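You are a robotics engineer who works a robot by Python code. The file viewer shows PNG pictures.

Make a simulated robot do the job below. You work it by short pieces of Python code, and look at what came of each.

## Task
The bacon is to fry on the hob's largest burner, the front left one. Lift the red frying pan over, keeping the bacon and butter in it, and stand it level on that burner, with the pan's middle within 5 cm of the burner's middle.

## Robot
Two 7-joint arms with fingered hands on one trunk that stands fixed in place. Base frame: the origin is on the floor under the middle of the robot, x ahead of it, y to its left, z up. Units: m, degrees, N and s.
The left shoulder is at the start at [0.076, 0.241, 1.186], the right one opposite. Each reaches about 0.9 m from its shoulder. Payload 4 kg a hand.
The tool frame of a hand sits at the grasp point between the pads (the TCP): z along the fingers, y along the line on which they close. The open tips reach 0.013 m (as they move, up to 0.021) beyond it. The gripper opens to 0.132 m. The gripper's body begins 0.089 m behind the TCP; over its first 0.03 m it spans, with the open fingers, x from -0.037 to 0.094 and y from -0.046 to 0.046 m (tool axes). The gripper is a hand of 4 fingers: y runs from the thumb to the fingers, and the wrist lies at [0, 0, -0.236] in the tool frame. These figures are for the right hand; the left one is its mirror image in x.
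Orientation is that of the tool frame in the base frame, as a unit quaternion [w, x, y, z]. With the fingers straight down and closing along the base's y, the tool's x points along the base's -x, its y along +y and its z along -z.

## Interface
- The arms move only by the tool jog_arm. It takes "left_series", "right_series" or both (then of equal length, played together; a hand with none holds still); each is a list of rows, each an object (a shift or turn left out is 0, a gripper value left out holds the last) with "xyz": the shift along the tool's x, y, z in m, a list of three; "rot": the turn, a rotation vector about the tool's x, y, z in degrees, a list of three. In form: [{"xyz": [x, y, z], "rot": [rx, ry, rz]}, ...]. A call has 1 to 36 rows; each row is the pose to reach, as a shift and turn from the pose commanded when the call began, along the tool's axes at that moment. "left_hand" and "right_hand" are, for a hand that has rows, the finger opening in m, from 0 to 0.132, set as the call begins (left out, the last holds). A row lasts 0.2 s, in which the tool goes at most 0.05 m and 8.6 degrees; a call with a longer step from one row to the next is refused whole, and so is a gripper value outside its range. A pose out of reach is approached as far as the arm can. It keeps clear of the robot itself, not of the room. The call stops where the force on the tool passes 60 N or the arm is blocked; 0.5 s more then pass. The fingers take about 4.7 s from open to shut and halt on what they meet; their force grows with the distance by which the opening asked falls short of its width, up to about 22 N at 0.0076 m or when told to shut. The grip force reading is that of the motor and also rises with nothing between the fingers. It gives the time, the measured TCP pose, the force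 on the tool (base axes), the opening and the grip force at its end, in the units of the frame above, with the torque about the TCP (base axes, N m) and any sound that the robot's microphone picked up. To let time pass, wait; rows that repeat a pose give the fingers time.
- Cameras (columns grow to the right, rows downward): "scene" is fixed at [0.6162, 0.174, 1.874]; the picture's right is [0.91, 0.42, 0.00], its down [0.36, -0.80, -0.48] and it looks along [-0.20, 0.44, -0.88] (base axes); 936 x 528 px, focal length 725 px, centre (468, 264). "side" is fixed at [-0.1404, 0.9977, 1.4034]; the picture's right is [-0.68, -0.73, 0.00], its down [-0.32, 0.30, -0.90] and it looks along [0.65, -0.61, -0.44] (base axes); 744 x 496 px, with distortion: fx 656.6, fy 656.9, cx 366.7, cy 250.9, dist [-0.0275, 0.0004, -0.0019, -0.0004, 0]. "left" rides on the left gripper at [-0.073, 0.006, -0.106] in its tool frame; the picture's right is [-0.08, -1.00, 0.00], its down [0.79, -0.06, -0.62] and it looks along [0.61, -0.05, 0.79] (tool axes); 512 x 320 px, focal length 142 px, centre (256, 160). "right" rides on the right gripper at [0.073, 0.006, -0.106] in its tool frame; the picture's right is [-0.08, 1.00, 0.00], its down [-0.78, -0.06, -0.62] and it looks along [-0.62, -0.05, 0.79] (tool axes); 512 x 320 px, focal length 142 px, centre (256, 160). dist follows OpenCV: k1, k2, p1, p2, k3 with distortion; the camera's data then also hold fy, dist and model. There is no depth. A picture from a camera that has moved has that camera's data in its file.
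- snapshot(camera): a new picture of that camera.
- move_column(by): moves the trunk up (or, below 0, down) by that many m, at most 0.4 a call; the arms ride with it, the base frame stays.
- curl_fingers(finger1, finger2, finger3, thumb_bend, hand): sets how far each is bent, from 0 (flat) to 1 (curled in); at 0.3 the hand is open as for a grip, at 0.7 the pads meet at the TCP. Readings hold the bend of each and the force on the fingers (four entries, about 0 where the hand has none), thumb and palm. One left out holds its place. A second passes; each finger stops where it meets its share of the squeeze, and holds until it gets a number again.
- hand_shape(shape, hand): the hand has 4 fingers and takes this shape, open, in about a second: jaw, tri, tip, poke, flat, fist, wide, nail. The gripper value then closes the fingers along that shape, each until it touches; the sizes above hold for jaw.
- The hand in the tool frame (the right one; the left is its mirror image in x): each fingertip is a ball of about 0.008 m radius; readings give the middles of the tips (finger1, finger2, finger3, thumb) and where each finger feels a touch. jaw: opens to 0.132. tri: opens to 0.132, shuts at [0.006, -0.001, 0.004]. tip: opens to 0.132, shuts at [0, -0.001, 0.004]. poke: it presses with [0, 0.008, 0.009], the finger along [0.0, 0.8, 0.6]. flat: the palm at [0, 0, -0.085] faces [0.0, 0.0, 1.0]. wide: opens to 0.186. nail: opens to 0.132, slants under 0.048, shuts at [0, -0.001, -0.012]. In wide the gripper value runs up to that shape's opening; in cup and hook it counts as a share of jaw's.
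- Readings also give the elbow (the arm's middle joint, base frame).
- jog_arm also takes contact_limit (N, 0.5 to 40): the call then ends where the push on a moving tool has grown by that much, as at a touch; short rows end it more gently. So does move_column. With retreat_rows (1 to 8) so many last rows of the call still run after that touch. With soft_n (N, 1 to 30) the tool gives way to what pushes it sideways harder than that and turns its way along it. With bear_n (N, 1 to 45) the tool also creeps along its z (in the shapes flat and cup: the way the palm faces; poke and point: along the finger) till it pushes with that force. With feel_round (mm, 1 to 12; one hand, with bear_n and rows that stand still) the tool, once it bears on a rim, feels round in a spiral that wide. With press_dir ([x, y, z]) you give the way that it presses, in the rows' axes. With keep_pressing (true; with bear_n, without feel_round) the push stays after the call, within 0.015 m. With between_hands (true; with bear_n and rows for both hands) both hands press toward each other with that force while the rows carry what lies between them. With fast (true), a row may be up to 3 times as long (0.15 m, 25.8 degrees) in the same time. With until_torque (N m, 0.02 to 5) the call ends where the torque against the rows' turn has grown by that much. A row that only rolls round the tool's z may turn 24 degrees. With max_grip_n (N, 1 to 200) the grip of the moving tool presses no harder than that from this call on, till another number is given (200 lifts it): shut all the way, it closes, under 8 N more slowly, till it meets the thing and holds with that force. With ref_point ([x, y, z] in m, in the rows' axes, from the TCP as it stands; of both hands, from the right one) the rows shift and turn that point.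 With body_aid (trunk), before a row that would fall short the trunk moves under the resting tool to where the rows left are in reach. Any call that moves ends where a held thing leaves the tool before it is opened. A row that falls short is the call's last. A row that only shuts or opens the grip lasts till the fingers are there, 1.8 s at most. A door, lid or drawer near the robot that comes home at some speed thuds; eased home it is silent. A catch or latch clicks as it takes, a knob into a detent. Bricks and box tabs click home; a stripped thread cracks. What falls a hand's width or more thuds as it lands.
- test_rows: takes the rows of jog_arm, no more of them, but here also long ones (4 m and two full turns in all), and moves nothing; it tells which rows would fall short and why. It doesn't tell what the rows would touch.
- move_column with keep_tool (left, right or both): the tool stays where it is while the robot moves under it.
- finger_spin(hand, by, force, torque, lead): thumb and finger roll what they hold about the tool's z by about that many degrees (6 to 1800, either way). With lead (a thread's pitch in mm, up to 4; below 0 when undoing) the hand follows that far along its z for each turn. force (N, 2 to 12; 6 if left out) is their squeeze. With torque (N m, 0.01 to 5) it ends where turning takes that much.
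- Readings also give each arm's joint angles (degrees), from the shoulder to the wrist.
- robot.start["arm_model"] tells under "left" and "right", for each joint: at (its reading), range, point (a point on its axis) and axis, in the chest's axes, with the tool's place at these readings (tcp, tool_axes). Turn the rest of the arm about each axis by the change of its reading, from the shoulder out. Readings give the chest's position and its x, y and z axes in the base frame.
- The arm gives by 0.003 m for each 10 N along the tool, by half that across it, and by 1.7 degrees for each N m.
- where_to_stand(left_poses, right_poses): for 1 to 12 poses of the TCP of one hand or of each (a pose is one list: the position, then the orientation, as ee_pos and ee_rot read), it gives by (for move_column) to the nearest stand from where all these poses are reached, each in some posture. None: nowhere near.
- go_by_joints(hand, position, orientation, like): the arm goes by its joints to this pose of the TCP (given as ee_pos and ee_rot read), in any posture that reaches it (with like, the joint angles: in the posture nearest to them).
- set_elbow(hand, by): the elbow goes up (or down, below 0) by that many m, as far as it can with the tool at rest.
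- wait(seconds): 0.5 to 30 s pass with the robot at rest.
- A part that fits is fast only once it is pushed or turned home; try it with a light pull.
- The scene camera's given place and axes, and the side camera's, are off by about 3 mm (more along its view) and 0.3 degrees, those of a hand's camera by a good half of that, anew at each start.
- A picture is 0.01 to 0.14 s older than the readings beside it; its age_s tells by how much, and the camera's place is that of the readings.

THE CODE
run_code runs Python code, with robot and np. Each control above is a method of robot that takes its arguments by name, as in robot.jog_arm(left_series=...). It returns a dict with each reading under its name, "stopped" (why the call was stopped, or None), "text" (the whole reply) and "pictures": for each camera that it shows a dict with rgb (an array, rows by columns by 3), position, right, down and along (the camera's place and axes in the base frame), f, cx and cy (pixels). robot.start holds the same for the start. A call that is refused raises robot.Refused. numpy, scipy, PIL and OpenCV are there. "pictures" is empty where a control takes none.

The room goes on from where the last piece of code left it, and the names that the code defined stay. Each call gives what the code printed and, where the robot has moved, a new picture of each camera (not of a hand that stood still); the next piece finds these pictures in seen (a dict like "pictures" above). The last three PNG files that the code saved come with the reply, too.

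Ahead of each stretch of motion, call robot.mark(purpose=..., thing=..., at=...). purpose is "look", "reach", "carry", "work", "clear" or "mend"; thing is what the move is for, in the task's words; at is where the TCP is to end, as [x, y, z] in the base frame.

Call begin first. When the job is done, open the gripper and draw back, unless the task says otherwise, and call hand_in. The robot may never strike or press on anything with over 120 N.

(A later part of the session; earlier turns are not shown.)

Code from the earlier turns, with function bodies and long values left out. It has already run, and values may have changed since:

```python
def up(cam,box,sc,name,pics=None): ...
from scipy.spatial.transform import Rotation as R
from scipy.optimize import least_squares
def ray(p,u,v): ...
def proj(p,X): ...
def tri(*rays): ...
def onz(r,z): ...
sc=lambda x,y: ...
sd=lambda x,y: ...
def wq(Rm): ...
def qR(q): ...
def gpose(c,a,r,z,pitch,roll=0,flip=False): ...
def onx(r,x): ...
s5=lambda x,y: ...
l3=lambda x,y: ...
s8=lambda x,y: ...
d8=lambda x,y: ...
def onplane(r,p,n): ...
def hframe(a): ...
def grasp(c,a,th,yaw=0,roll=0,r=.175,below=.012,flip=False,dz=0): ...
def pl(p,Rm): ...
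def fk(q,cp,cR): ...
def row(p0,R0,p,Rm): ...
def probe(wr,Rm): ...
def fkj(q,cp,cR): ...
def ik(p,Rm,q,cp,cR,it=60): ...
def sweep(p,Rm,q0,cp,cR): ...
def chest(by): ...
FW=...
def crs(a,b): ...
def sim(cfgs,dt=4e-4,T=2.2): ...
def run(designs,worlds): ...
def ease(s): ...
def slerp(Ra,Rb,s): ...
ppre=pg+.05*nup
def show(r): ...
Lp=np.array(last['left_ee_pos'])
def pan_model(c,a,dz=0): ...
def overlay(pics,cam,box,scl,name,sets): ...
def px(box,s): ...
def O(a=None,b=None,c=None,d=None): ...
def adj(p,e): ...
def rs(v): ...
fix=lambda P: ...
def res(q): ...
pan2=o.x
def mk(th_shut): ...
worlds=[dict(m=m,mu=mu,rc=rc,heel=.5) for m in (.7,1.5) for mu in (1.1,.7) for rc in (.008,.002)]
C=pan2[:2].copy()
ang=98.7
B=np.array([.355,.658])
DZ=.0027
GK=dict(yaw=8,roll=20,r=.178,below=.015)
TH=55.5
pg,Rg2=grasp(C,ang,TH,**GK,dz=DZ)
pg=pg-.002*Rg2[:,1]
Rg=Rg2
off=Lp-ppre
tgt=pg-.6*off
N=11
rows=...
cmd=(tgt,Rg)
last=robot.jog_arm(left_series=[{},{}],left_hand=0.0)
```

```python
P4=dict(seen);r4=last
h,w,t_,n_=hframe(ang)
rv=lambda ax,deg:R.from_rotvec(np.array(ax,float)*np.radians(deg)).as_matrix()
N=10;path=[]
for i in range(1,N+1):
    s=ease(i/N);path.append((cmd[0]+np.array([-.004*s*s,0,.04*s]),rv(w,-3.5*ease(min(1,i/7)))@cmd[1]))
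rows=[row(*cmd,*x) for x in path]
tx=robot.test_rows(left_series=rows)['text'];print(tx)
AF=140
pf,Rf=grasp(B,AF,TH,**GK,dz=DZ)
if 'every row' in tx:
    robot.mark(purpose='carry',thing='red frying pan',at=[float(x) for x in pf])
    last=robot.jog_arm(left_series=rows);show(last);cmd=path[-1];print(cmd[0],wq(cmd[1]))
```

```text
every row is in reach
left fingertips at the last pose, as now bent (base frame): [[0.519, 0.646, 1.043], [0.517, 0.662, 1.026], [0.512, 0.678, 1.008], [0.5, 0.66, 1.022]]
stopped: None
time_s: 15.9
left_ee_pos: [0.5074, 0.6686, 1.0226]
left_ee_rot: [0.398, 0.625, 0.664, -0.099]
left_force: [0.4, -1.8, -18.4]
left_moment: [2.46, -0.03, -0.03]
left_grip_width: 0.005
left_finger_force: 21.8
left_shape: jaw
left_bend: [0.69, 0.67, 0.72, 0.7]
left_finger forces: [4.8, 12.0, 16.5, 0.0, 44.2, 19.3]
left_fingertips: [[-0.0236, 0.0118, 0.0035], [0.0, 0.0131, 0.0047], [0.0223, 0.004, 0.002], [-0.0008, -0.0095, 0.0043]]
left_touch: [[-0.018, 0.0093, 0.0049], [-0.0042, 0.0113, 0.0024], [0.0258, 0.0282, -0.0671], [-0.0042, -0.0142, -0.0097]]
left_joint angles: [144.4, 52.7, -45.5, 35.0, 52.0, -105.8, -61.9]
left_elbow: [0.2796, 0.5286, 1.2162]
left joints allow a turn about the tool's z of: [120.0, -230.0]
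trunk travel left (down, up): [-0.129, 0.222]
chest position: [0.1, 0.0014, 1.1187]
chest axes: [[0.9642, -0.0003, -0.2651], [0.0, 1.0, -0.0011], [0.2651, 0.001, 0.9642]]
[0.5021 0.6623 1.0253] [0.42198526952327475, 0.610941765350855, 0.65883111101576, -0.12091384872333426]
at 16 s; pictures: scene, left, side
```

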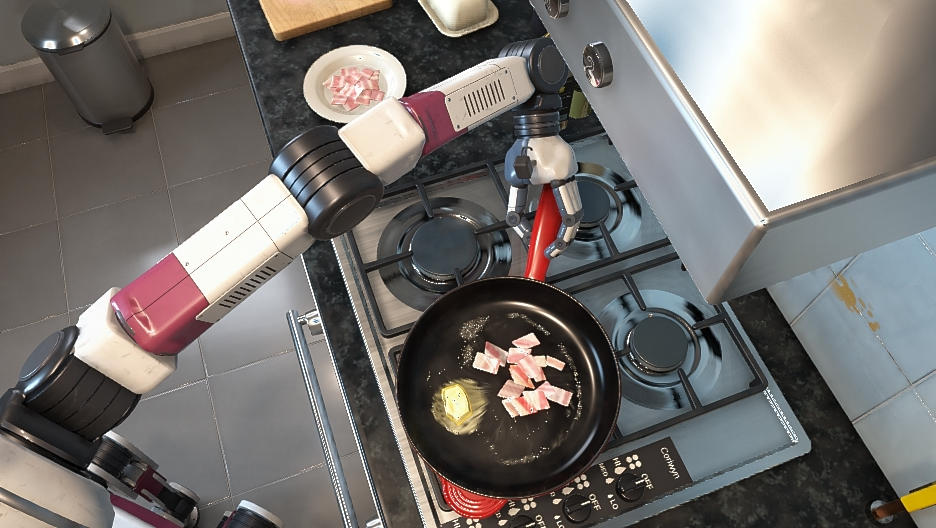

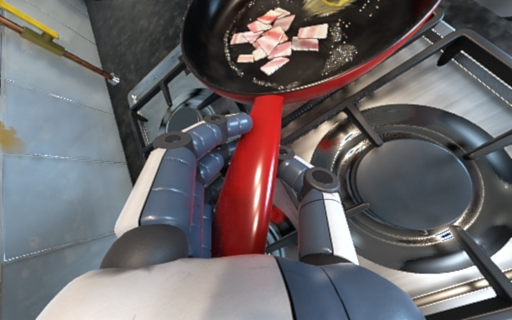

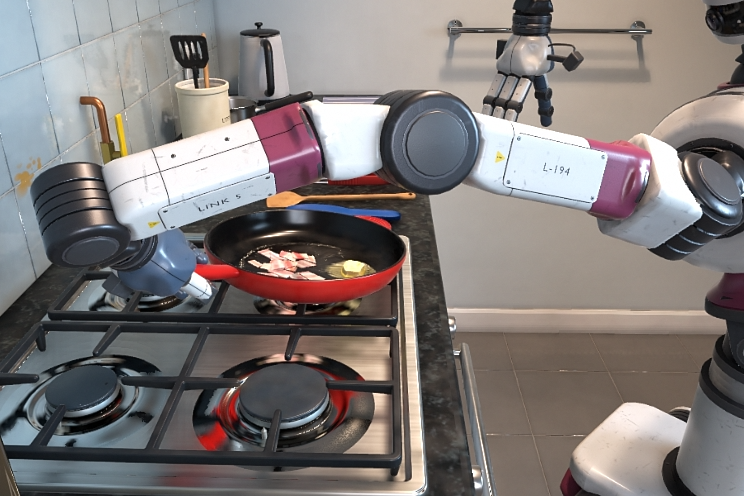

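```python
P5=dict(seen);r5=last;F5=fix(P5)
up('scene',(380,230,640,528),4,'a.png',P5)
up('side',(170,190,430,330),5,'b.png',P5)
up('left',(150,0,460,270),4,'c.png',P5)
```

```text
at 16 s; pictures: a.png, b.png, c.png
```

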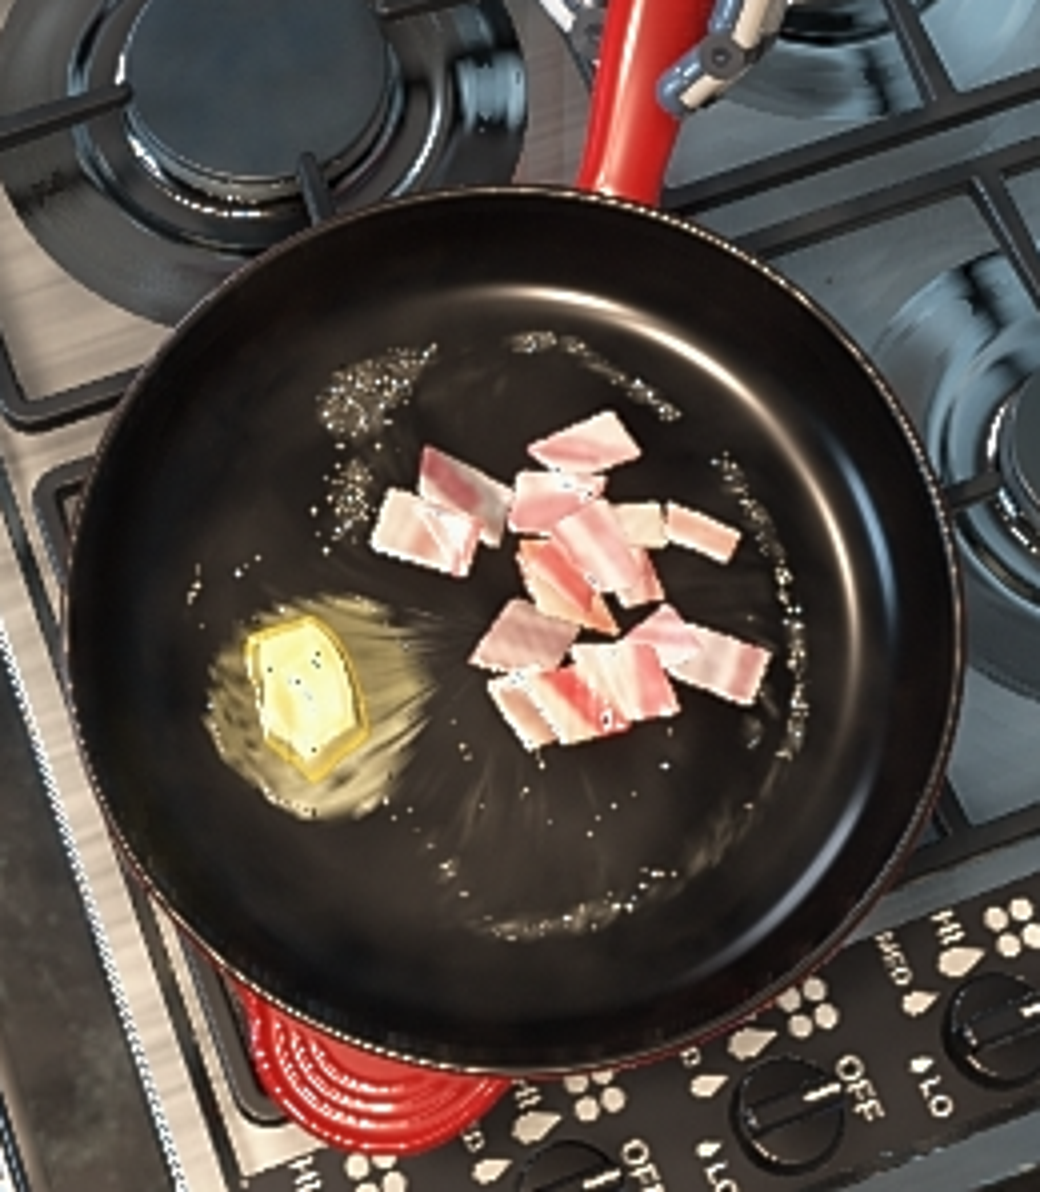

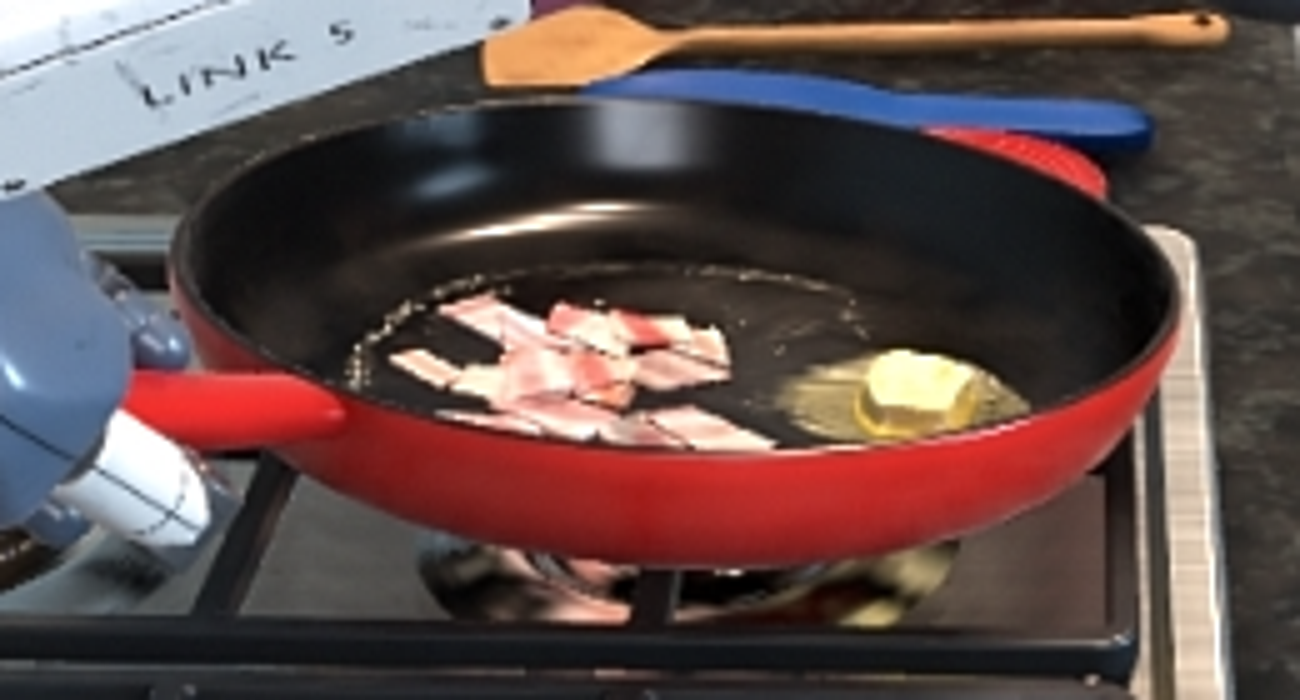

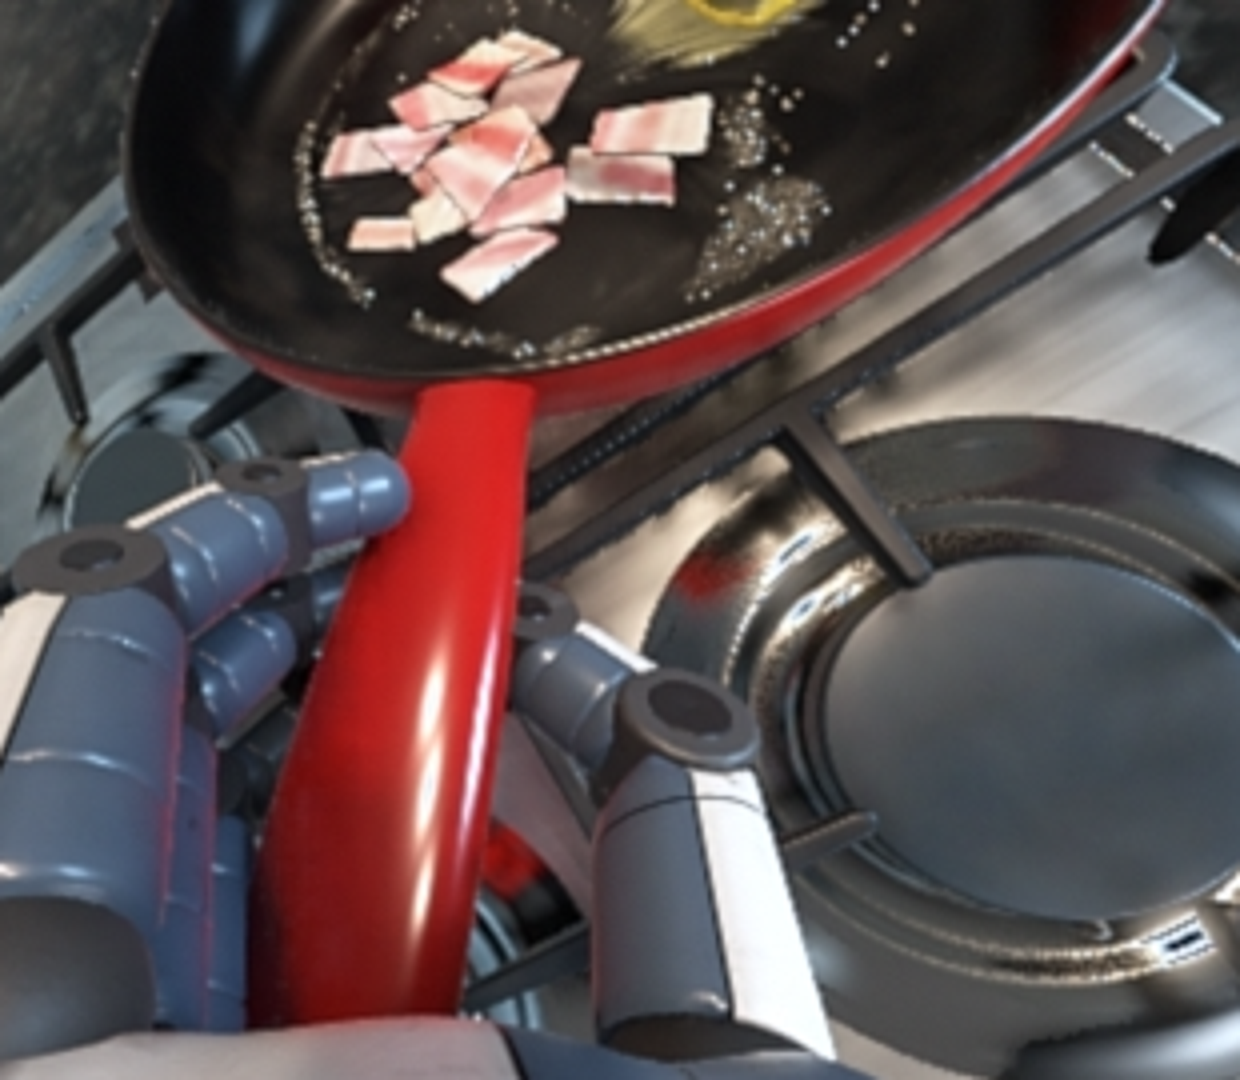

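```python
def fitpan(F,obs,x0):
    def r_(q):
        n=np.array([q[3],q[4],1.]);n/=np.linalg.norm(n);e1=np.cross([0,1,0],n);e1/=np.linalg.norm(e1);e2=np.cross(n,e1)
        a=np.linspace(0,2*np.pi,1500);rim=q[:3]+.1416*(np.cos(a)[:,None]*e1+np.sin(a)[:,None]*e2);out=[]
        for c,us in obs.items():
            U=proj(F[c],rim)
            for u in us:
                i=min(np.argmin(((U-u)**2).sum(1)),1498);t=U[i+1]-U[i];t/=np.linalg.norm(t);d=u-U[i];out.append(t[0]*d[1]-t[1]*d[0])
        return out
    o=least_squares(r_,np.r_[x0,0,0],x_scale=[.01]*3+[.05]*2,loss='soft_l1');n=np.array([o.x[3],o.x[4],1]);n/=np.linalg.norm(n)
    return o.x[:3],n,np.std(o.fun)
fa=px((380,230),4);fb=px((170,190),5);fc=px((150,0),4)
obs={'scene':[fa(*p) for p in [(500,188),(660,211),(770,270),(870,376),(940,500),(962,640),(935,780),(865,905),(740,1018),(560,1072),(400,1058),(270,1000),(150,885),(82,735),(67,620),(100,460),(200,312),(330,224)]],
 'side':[fb(*p) for p in [(172,260),(230,180),(340,130),(480,102),(640,97),(800,110),(950,138),(1100,203),(1178,290),(1140,365),(1020,420),(840,450),(640,452),(460,428),(330,392),(220,335)]],
 'left':[fc(*p) for p in [(160,10),(126,130),(140,245),(220,335),(350,377),(500,372),(640,342),(800,280),(950,198),(1080,85),(1150,5)]]}
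pc,pn,sd_=fitpan(F5,obs,[.53,.48,1.]);print(pc,pn,sd_,'pitch',np.degrees(np.arcsin(pn@h)),'roll',np.degrees(np.arcsin(pn@w)))
base=pc-.048*pn
for rr in (.10,.115):
    print([round(base[2]-rr*(np.array([np.cos(a),np.sin(a),0])@pn),4) for a in np.radians([45,135,225,315,278])])
```

```text
[0.5321 0.4771 1.0031] [ 0.0105 -0.1196  0.9928] 0.6582605729568055 pitch -6.881285156776677 roll -0.44332824848044833
[np.float64(0.9632), np.float64(0.9646), np.float64(0.9477), np.float64(0.9463), np.float64(0.9435)]
[np.float64(0.9643), np.float64(0.966), np.float64(0.9466), np.float64(0.9449), np.float64(0.9417)]
at 16 s; pictures: none, as the robot has not moved
```

```python
Z=np.array([0,0,1.])
Lp=np.array(last['left_ee_pos']);LR=qR(last['left_ee_rot'])
def carry_path(cmd,dp1,dp2,af,up1=.015,N1=3,N2=8):
    path=[]
    for i in range(1,N1+1):
        s=i/N1;path.append((cmd[0]+np.array([-.008*s*s,-.006*s*s,up1*s]),rv(w,-dp1*s)@cmd[1]))
    p1=path[-1][0];c1=np.r_[pc[:2]+[-.008,-.006],0]
    for i in range(1,N2+1):
        s=i/N2;Q=rv(Z,(af-ang)*s);c=c1+(np.r_[B,0]-c1)*s
        path.append((c+Q@(p1-c1)+[0,0,-.01*s],Q@rv(w,-dp1-(dp2-dp1)*s)@cmd[1]))
    path.append((path[-1][0]+[0,0,-.045],path[-1][1]))
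    return path
for dp1,dp2,af in ((3,4,142),(4,5,148),(5,7,148),(5,7,153),(7,7,158)):
    print(dp1,dp2,af,robot.test_rows(left_series=[row(*cmd,*x) for x in carry_path(cmd,dp1,dp2,af)])['text'].split('\n')[0])
```

```text
3 4 142 every row is in reach
4 5 148 every row is in reach
5 7 148 every row is in reach
5 7 153 every row is in reach
7 7 158 every row is in reach
at 16 s; pictures: scene, side
```

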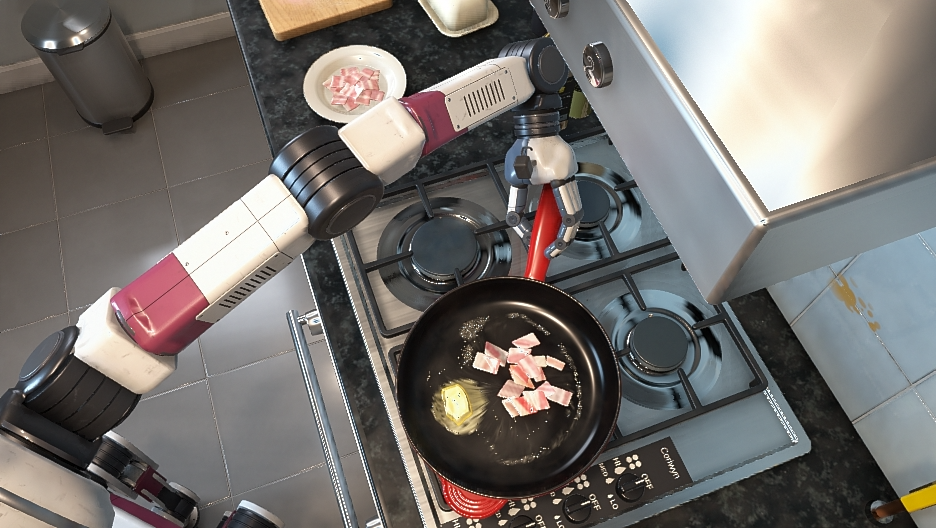

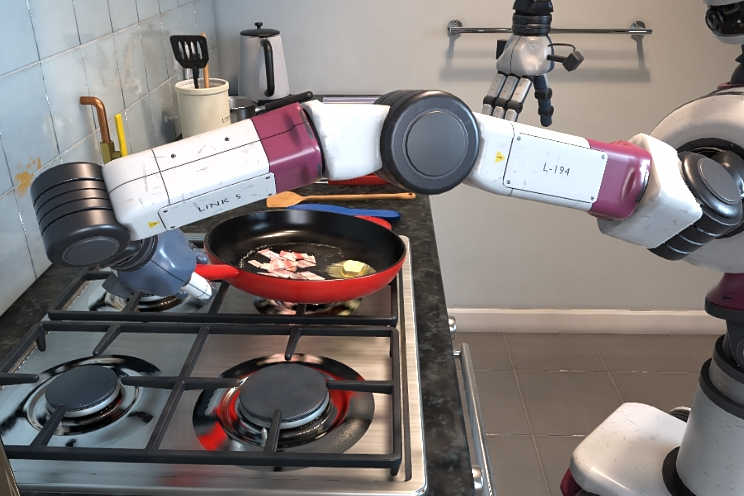

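```python
N=9;path=[]
for i in range(1,N+1):
    s=ease(i/N);path.append((cmd[0]+np.array([-.010*s*s,-.006*s*s,.004*s]),rv(w,-7*s)@cmd[1]))
rows=[row(*cmd,*x) for x in path]
tx=robot.test_rows(left_series=rows)['text'];print(tx)
if 'every row' in tx:
    last=robot.jog_arm(left_series=rows);show(last);cmd=path[-1];print(cmd[0],wq(cmd[1]))
```

```text
every row is in reach
left fingertips at the last pose, as now bent (base frame): [[0.504, 0.643, 1.049], [0.508, 0.655, 1.03], [0.501, 0.669, 1.01], [0.487, 0.65, 1.023]]
stopped: None
time_s: 18.0
left_ee_pos: [0.4983, 0.6676, 1.0246]
left_ee_rot: [0.428, 0.609, 0.657, -0.123]
left_force: [0.6, 0.5, -22.7]
left_moment: [3.61, 0.16, 0.1]
left_grip_width: 0.0038
left_finger_force: 22.6
left_shape: jaw
left_bend: [0.72, 0.66, 0.72, 0.7]
left_finger forces: [0.2, 9.9, 22.6, 0.0, 54.5, 27.0]
left_fingertips: [[-0.0233, 0.006, 0.0009], [0.0005, 0.0151, 0.0059], [0.0232, 0.0053, 0.0024], [-0.0004, -0.014, 0.004]]
left_touch: [-, [-0.0035, 0.0114, 0.0036], [0.0268, 0.0283, -0.0661], [-0.0033, -0.0119, 0.001]]
left_joint angles: [143.1, 55.7, -42.7, 32.1, 53.0, -109.7, -59.4]
left_elbow: [0.2692, 0.5356, 1.2036]
left joints allow a turn about the tool's z of: [120.0, -230.0]
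trunk travel left (down, up): [-0.129, 0.222]
chest position: [0.1003, 0.0018, 1.1186]
chest axes: [[0.9642, -0.0004, -0.2653], [0.0, 1.0, -0.0015], [0.2653, 0.0014, 0.9642]]
[0.4921 0.6563 1.0293] [0.46414995237810164, 0.5854536160719054, 0.6464088596097752, -0.15480462316651297]
at 18 s; pictures: scene, left, side
```

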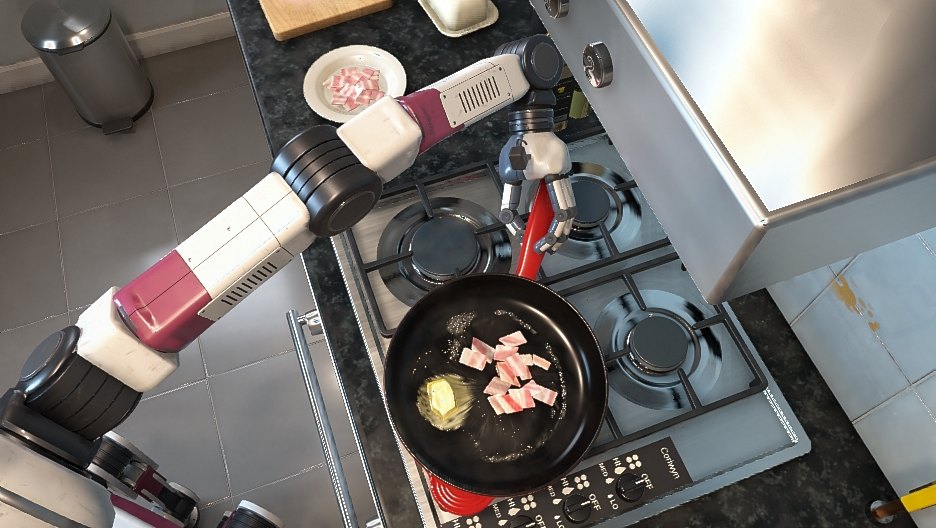

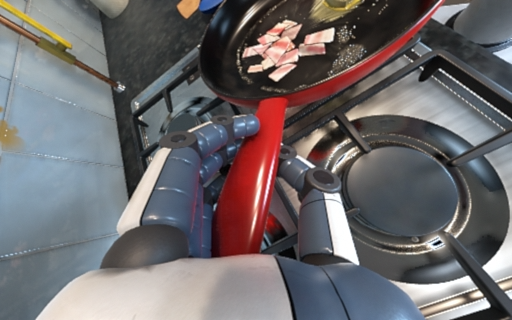

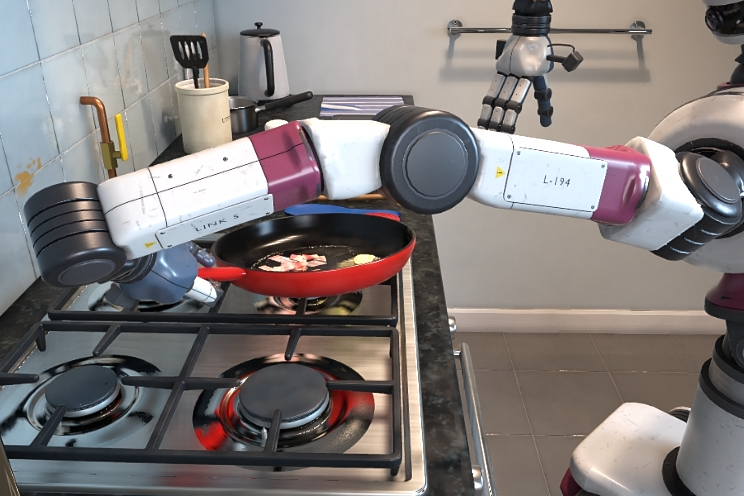

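```python
P6=dict(seen);r6=last;F6=fix(P6)
up('scene',(370,230,630,528),4,'a.png',P6)
up('side',(170,190,430,330),5,'b.png',P6)
up('left',(150,0,460,270),4,'c.png',P6)
```

```text
at 18 s; pictures: a.png, b.png, c.png
```

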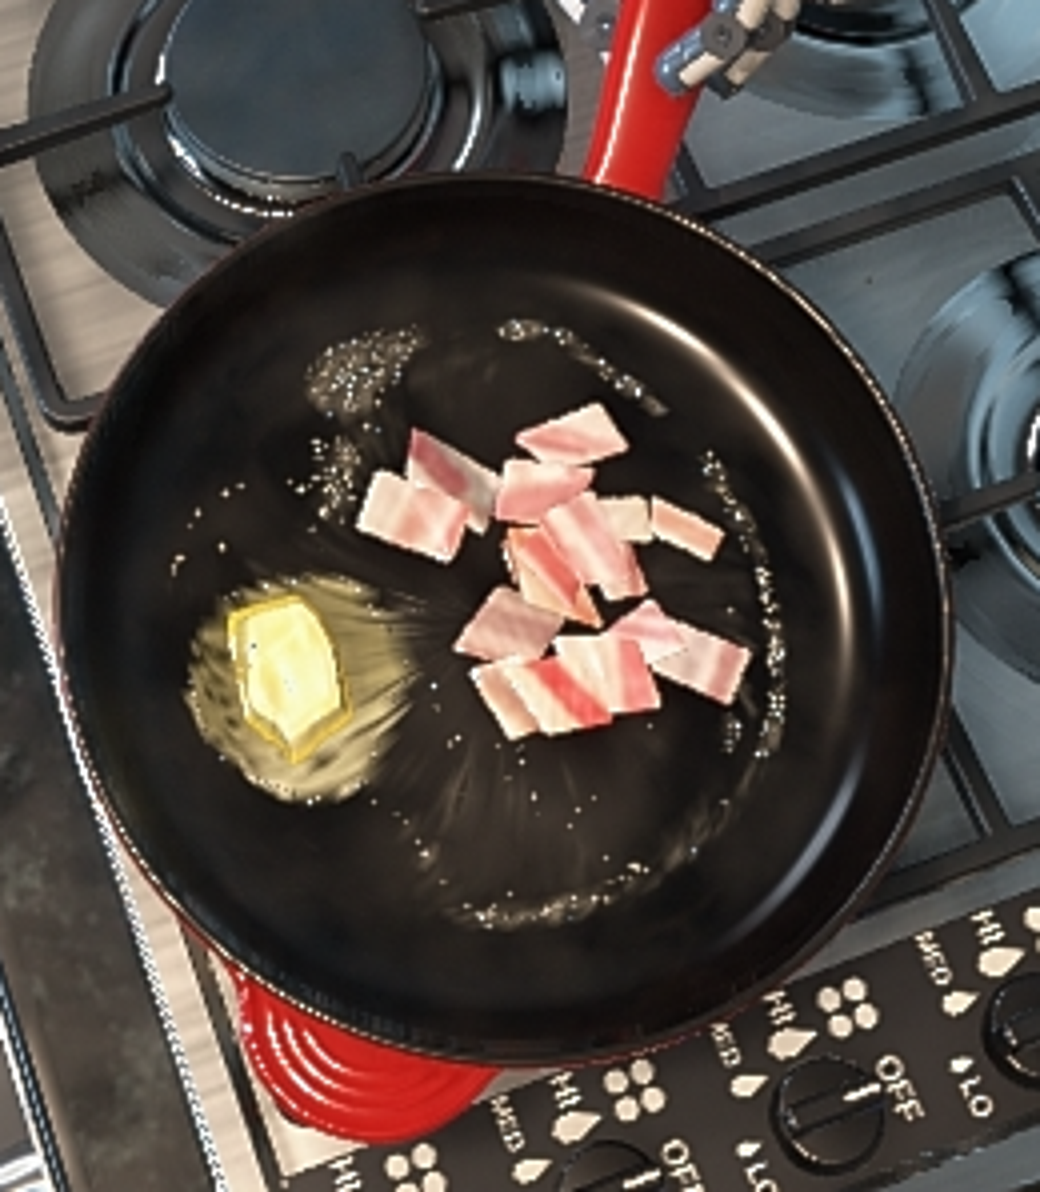

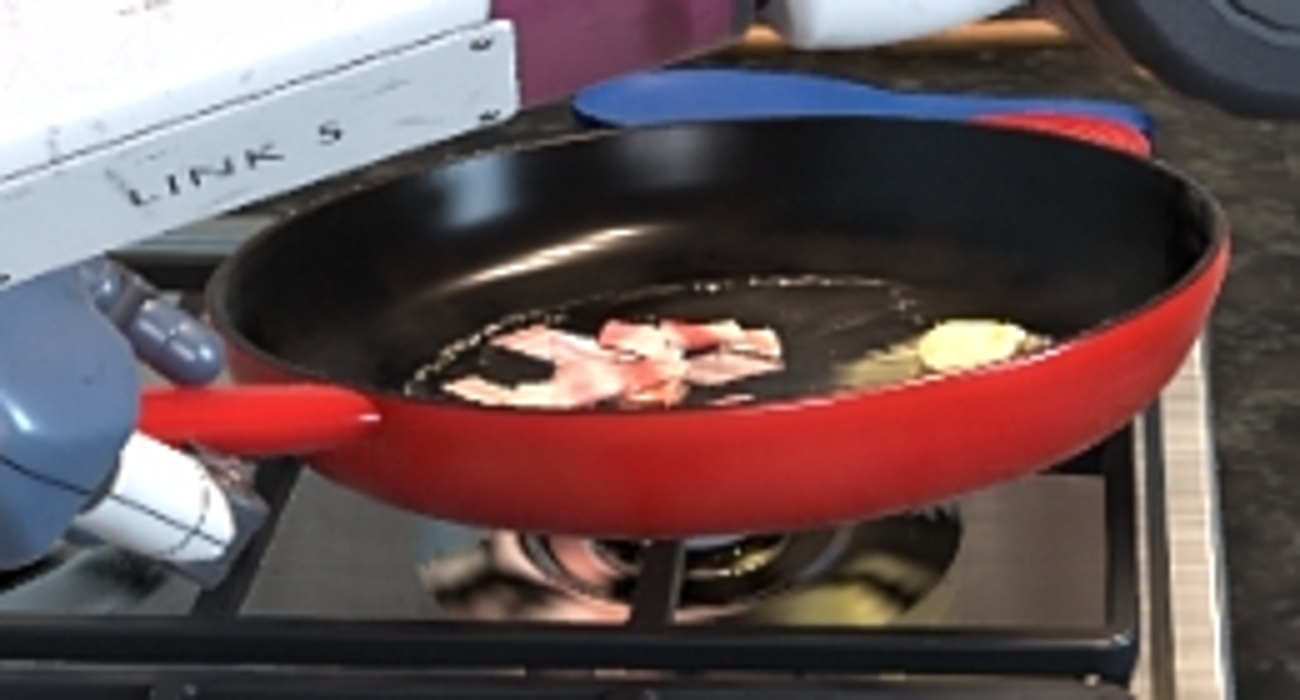

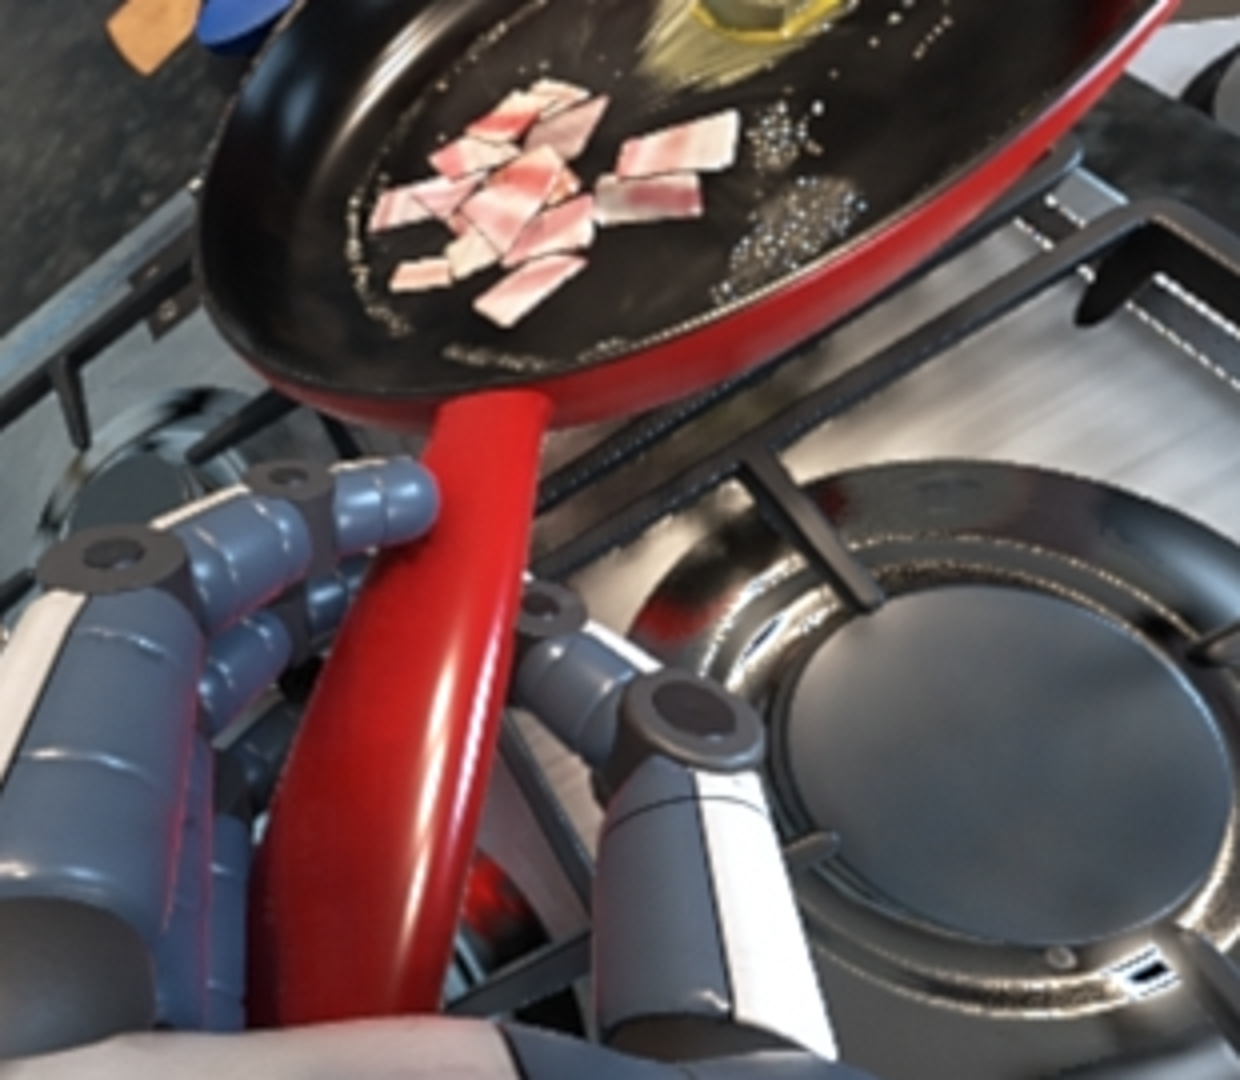

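```python
fa=px((370,230),4)
obs={'scene':[fa(*p) for p in [(480,175),(660,207),(770,275),(865,385),(930,510),(949,640),(925,775),(860,900),(740,1008),(560,1062),(380,1042),(250,975),(130,845),(70,700),(58,580),(100,425),(190,295),(330,200)]],
 'side':[fb(*p) for p in [(208,300),(260,228),(380,178),(520,143),(700,122),(860,116),(1000,126),(1150,160),(1226,232),(1170,300),(1050,353),(850,398),(640,412),(460,406),(330,383),(240,345)]],
 'left':[fc(*p) for p in [(280,20),(215,140),(198,250),(240,350),(350,395),(500,387),(650,345),(800,274),(950,188),(1070,92),(1160,5)]]}
pc,pn,sd_=fitpan(F6,obs,[.52,.48,1.]);print(pc,pn,sd_,'pitch',np.degrees(np.arcsin(pn@h)),'roll',np.degrees(np.arcsin(pn@w)))
base=pc-.048*pn
for rr in (.10,.115):
    print([float(round(base[2]-rr*(np.array([np.cos(a),np.sin(a),0])@pn),4)) for a in np.radians([45,135,225,315,278,340])])
Lp=np.array(last['left_ee_pos']);LR=qR(last['left_ee_rot'])
print('COM offset',-last['left_moment'][1]/last['left_force'][2],last['left_moment'][0]/last['left_force'][2],(pc-.03*pn-Lp))
```

```text
[0.5194 0.4732 1.009 ] [ 0.1349 -0.0684  0.9885] 0.7221372889107788 pitch -5.050661002568161 roll 7.06233066635599
[0.9569, 0.9759, 0.9663, 0.9472, 0.9529, 0.9466]
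[0.9562, 0.9781, 0.967, 0.945, 0.9516, 0.9443]
COM offset 0.007048458149779736 -0.1590308370044053 [ 0.0171 -0.1923 -0.0452]
at 18 s; pictures: none, as the robot has not moved
```

```python
N=7;path=[]
for i in range(1,N+1):
    s=ease(i/N);path.append((cmd[0]+np.array([-.008*s*s,0,.022*s]),rv(Z,1.5*s*s)@cmd[1]))
rows=[row(*cmd,*x) for x in path]
tx=robot.test_rows(left_series=rows)['text'];print(tx)
if 'every row' in tx:
    last=robot.jog_arm(left_series=rows);show(last);cmd=path[-1];print(cmd[0],wq(cmd[1]))
    P7=last['pictures'];print(P7.keys())
    P7={c:robot.snapshot(camera=c)['pictures'][c] for c in ('scene','side','left')}
    up('scene',(360,220,620,518),4,'a.png',P7)
    up('side',(180,180,440,320),5,'b.png',P7)
    up('left',(150,0,460,270),4,'c.png',P7)
```

```text
every row is in reach
left fingertips at the last pose, as now bent (base frame): [[0.49, 0.642, 1.07], [0.502, 0.656, 1.052], [0.494, 0.669, 1.032], [0.476, 0.648, 1.043]]
stopped: None
time_s: 20.1
left_ee_pos: [0.4904, 0.6667, 1.048]
left_ee_rot: [0.451, 0.588, 0.657, -0.139]
left_force: [-0.9, 1.0, -21.0]
left_moment: [3.24, 0.13, 0.06]
left_grip_width: 0.0042
left_finger_force: 22.2
left_shape: jaw
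left_bend: [0.72, 0.65, 0.72, 0.69]
left_finger forces: [0.1, 8.1, 26.2, 0.0, 47.4, 24.7]
left_fingertips: [[-0.0233, 0.006, 0.0009], [0.0, 0.016, 0.0063], [0.0236, 0.0039, 0.0039], [0.0003, -0.0162, 0.0063]]
left_touch: [-, [0.0003, 0.0107, 0.0046], [0.0263, 0.0276, -0.075], [-0.0038, -0.0117, 0.005]]
left_joint angles: [145.5, 57.8, -40.8, 29.7, 52.2, -112.8, -54.6]
left_elbow: [0.2605, 0.5396, 1.2029]
left joints allow a turn about the tool's z of: [120.0, -230.0]
trunk travel left (down, up): [-0.129, 0.222]
chest position: [0.1, 0.0018, 1.1187]
chest axes: [[0.9643, -0.0004, -0.265], [0.0, 1.0, -0.0015], [0.265, 0.0014, 0.9643]]
[0.4841 0.6563 1.0513] [0.46613651743548085, 0.5769422282942842, 0.6540168312547513, -0.14871582551780319]
dict_keys([])
at 20 s; pictures: scene, left, side, a.png, b.png, c.png
```

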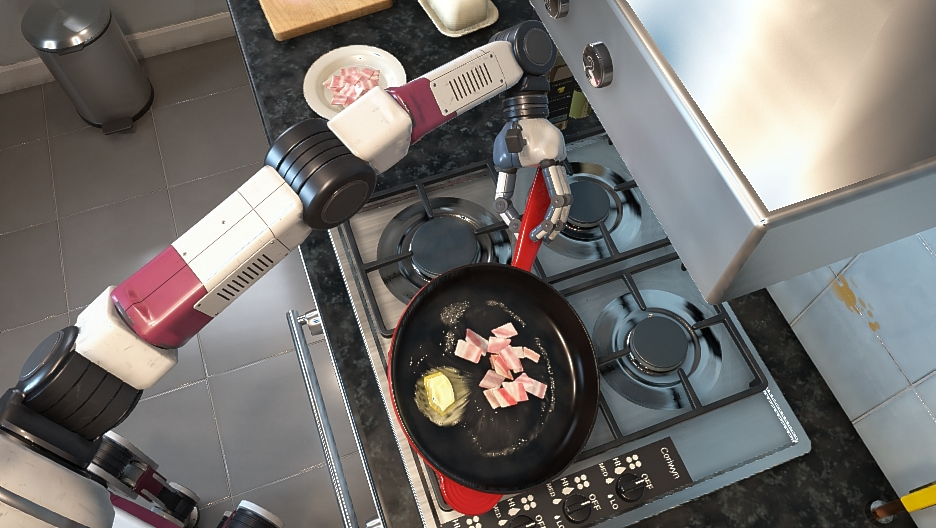

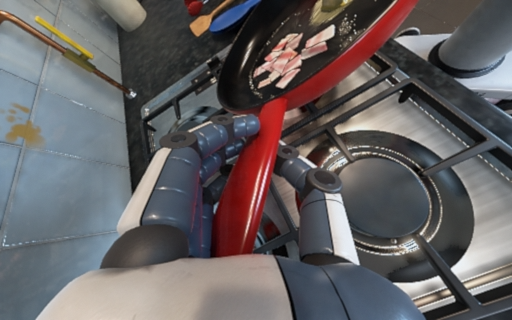

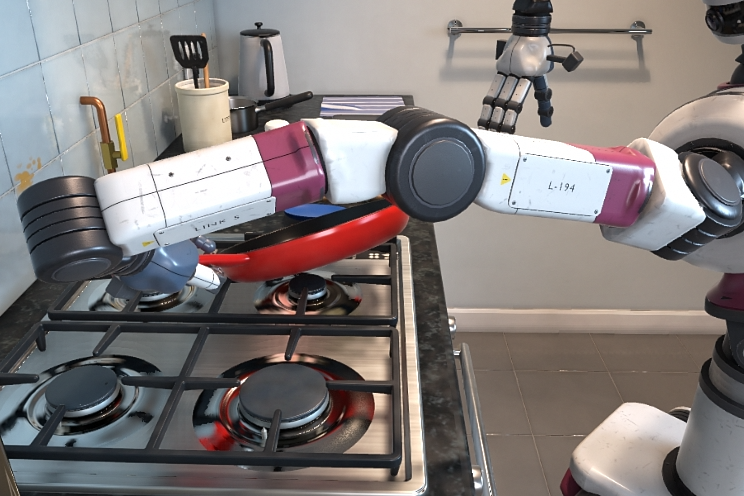

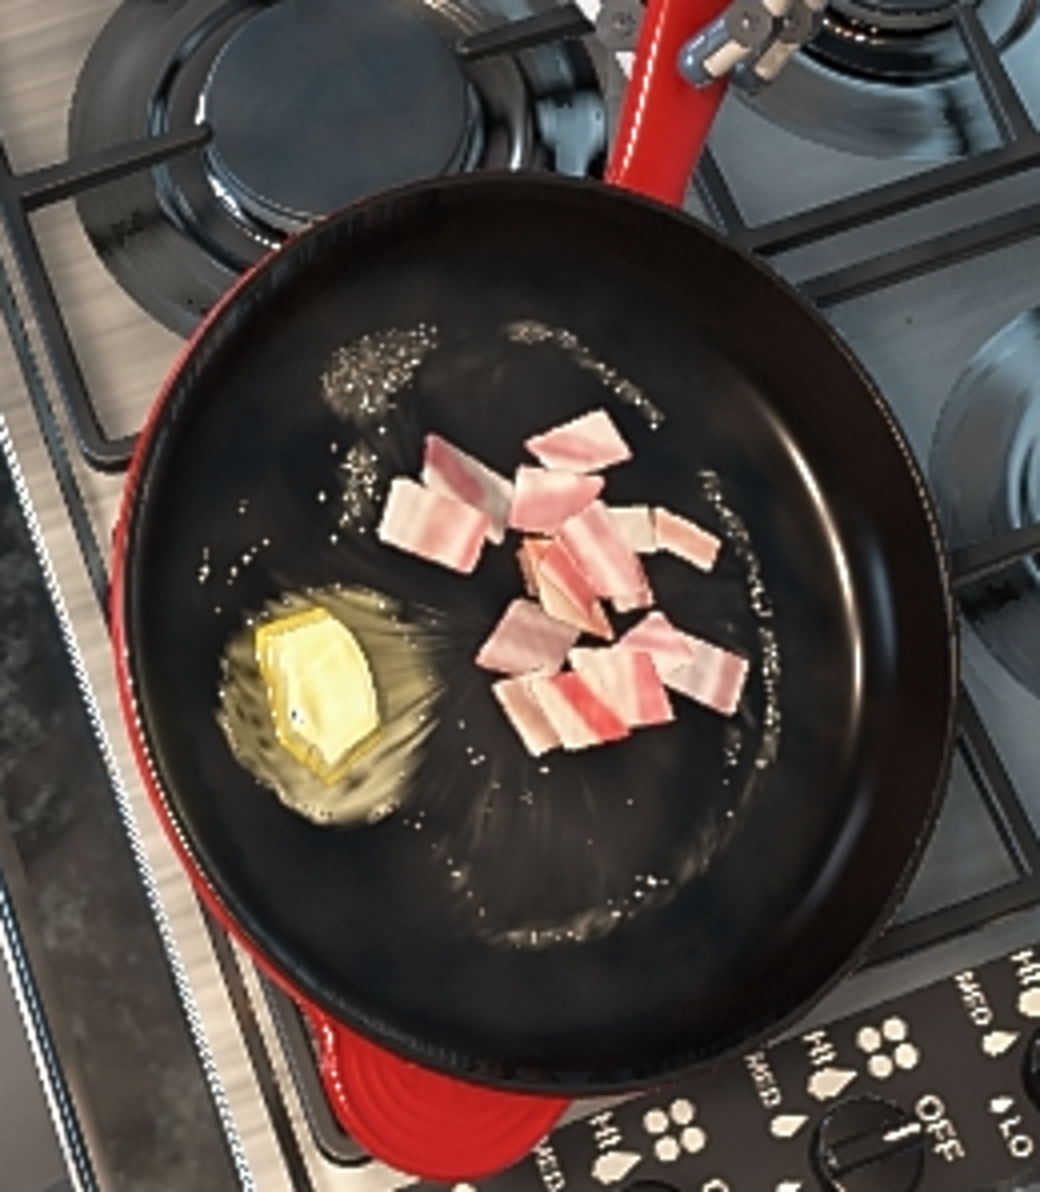

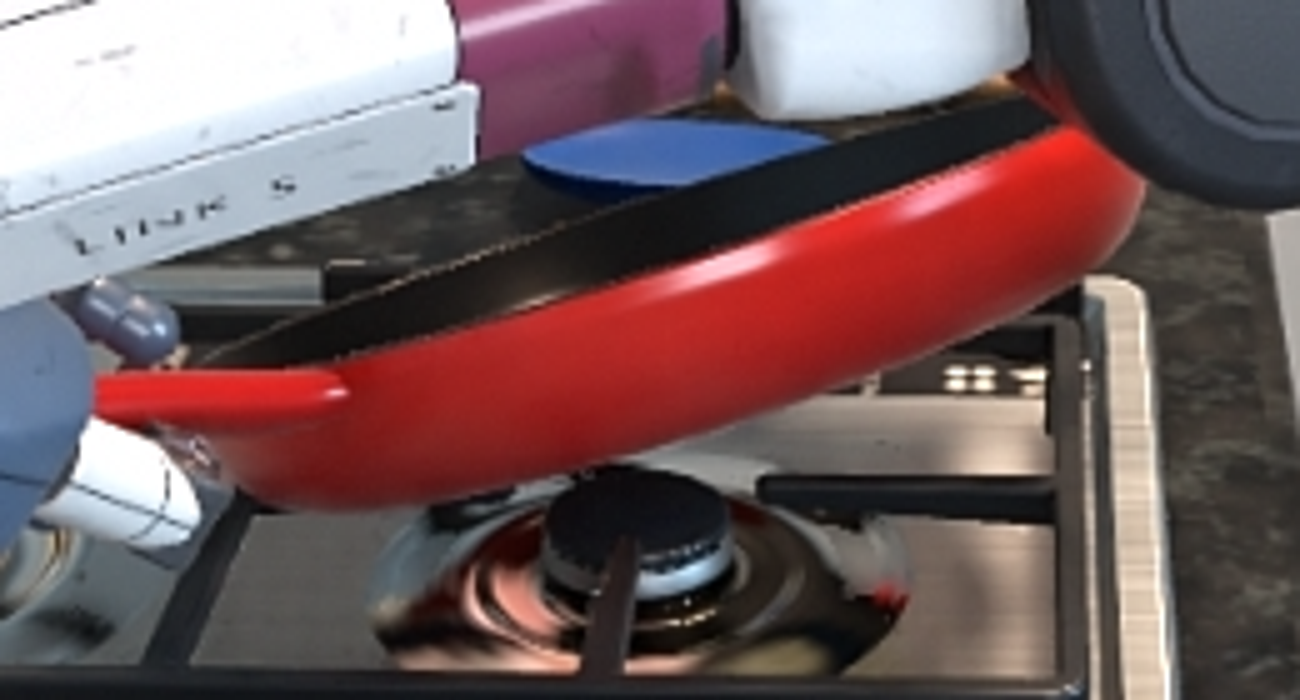

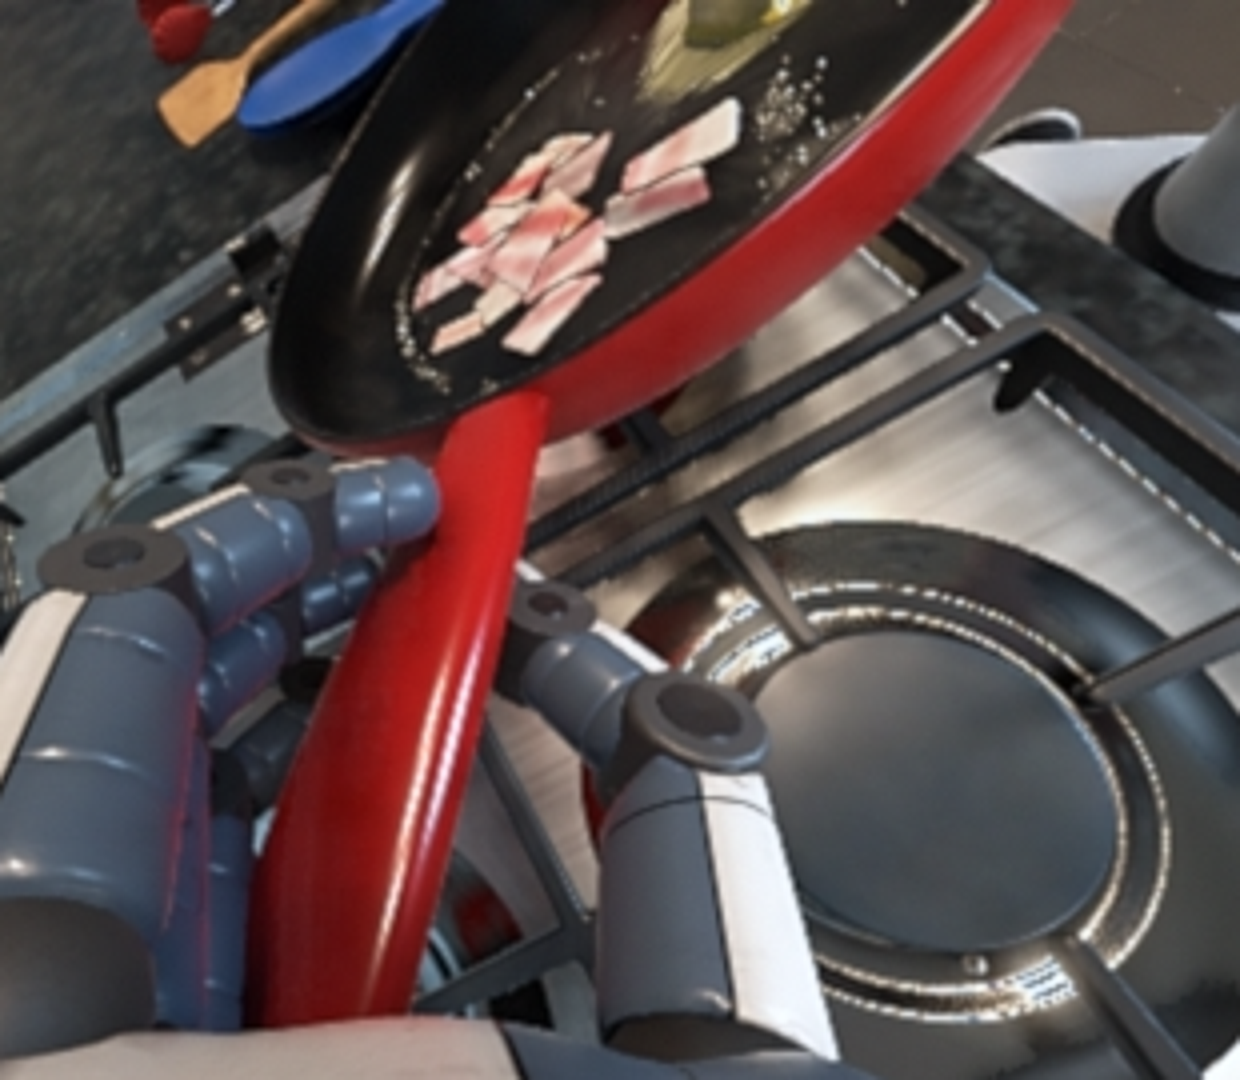

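```python
r7=last;cmd7=cmd
N=12;path=[]
for i in range(1,N+1):
    s=ease(i/N);path.append((cmd[0]+np.array([0,.002*s,-.043*s]),rv(Z,2.5*s)@rv(w,6.5*s*s)@cmd[1]))
rows=[row(*cmd,*x) for x in path]
robot.mark(purpose='mend',thing='red frying pan',at=[float(x) for x in path[-1][0]])
last=robot.jog_arm(left_series=rows);show(last);cmd=path[-1];print(cmd[0],wq(cmd[1]))
```

```text
stopped: None
time_s: 22.8
left_ee_pos: [0.4871, 0.6621, 1.0077]
left_ee_rot: [0.443, 0.586, 0.67, -0.112]
left_force: [-2.3, 2.4, -13.3]
left_moment: [1.37, -0.63, -0.31]
left_grip_width: 0.005
left_finger_force: 22.4
left_shape: jaw
left_bend: [0.72, 0.66, 0.72, 0.69]
left_finger forces: [5.7, 5.4, 20.0, 0.0, 42.0, 1.5]
left_fingertips: [[-0.0233, 0.006, 0.0009], [0.0003, 0.0145, 0.0048], [0.0236, 0.0041, 0.0016], [0.0004, -0.014, 0.005]]
left_touch: [[-0.0178, 0.0034, 0.0089], [-0.0028, 0.0099, 0.002], [0.0253, 0.028, -0.0646], [-0.0041, -0.0159, -0.007]]
left_joint angles: [150.6, 54.9, -45.5, 44.3, 49.7, -102.9, -63.5]
left_elbow: [0.256, 0.5344, 1.2277]
left joints allow a turn about the tool's z of: [120.0, -240.0]
trunk travel left (down, up): [-0.129, 0.222]
chest position: [0.1003, 0.001, 1.1182]
chest axes: [[0.9645, -0.0003, -0.2643], [0.0, 1.0, -0.0012], [0.2643, 0.0011, 0.9644]]
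[0.4841 0.6583 1.0083] [0.4298919093203968, 0.5862051765955643, 0.6782457706821139, -0.1074202577973652]
at 23 s; pictures: scene, left, side
```

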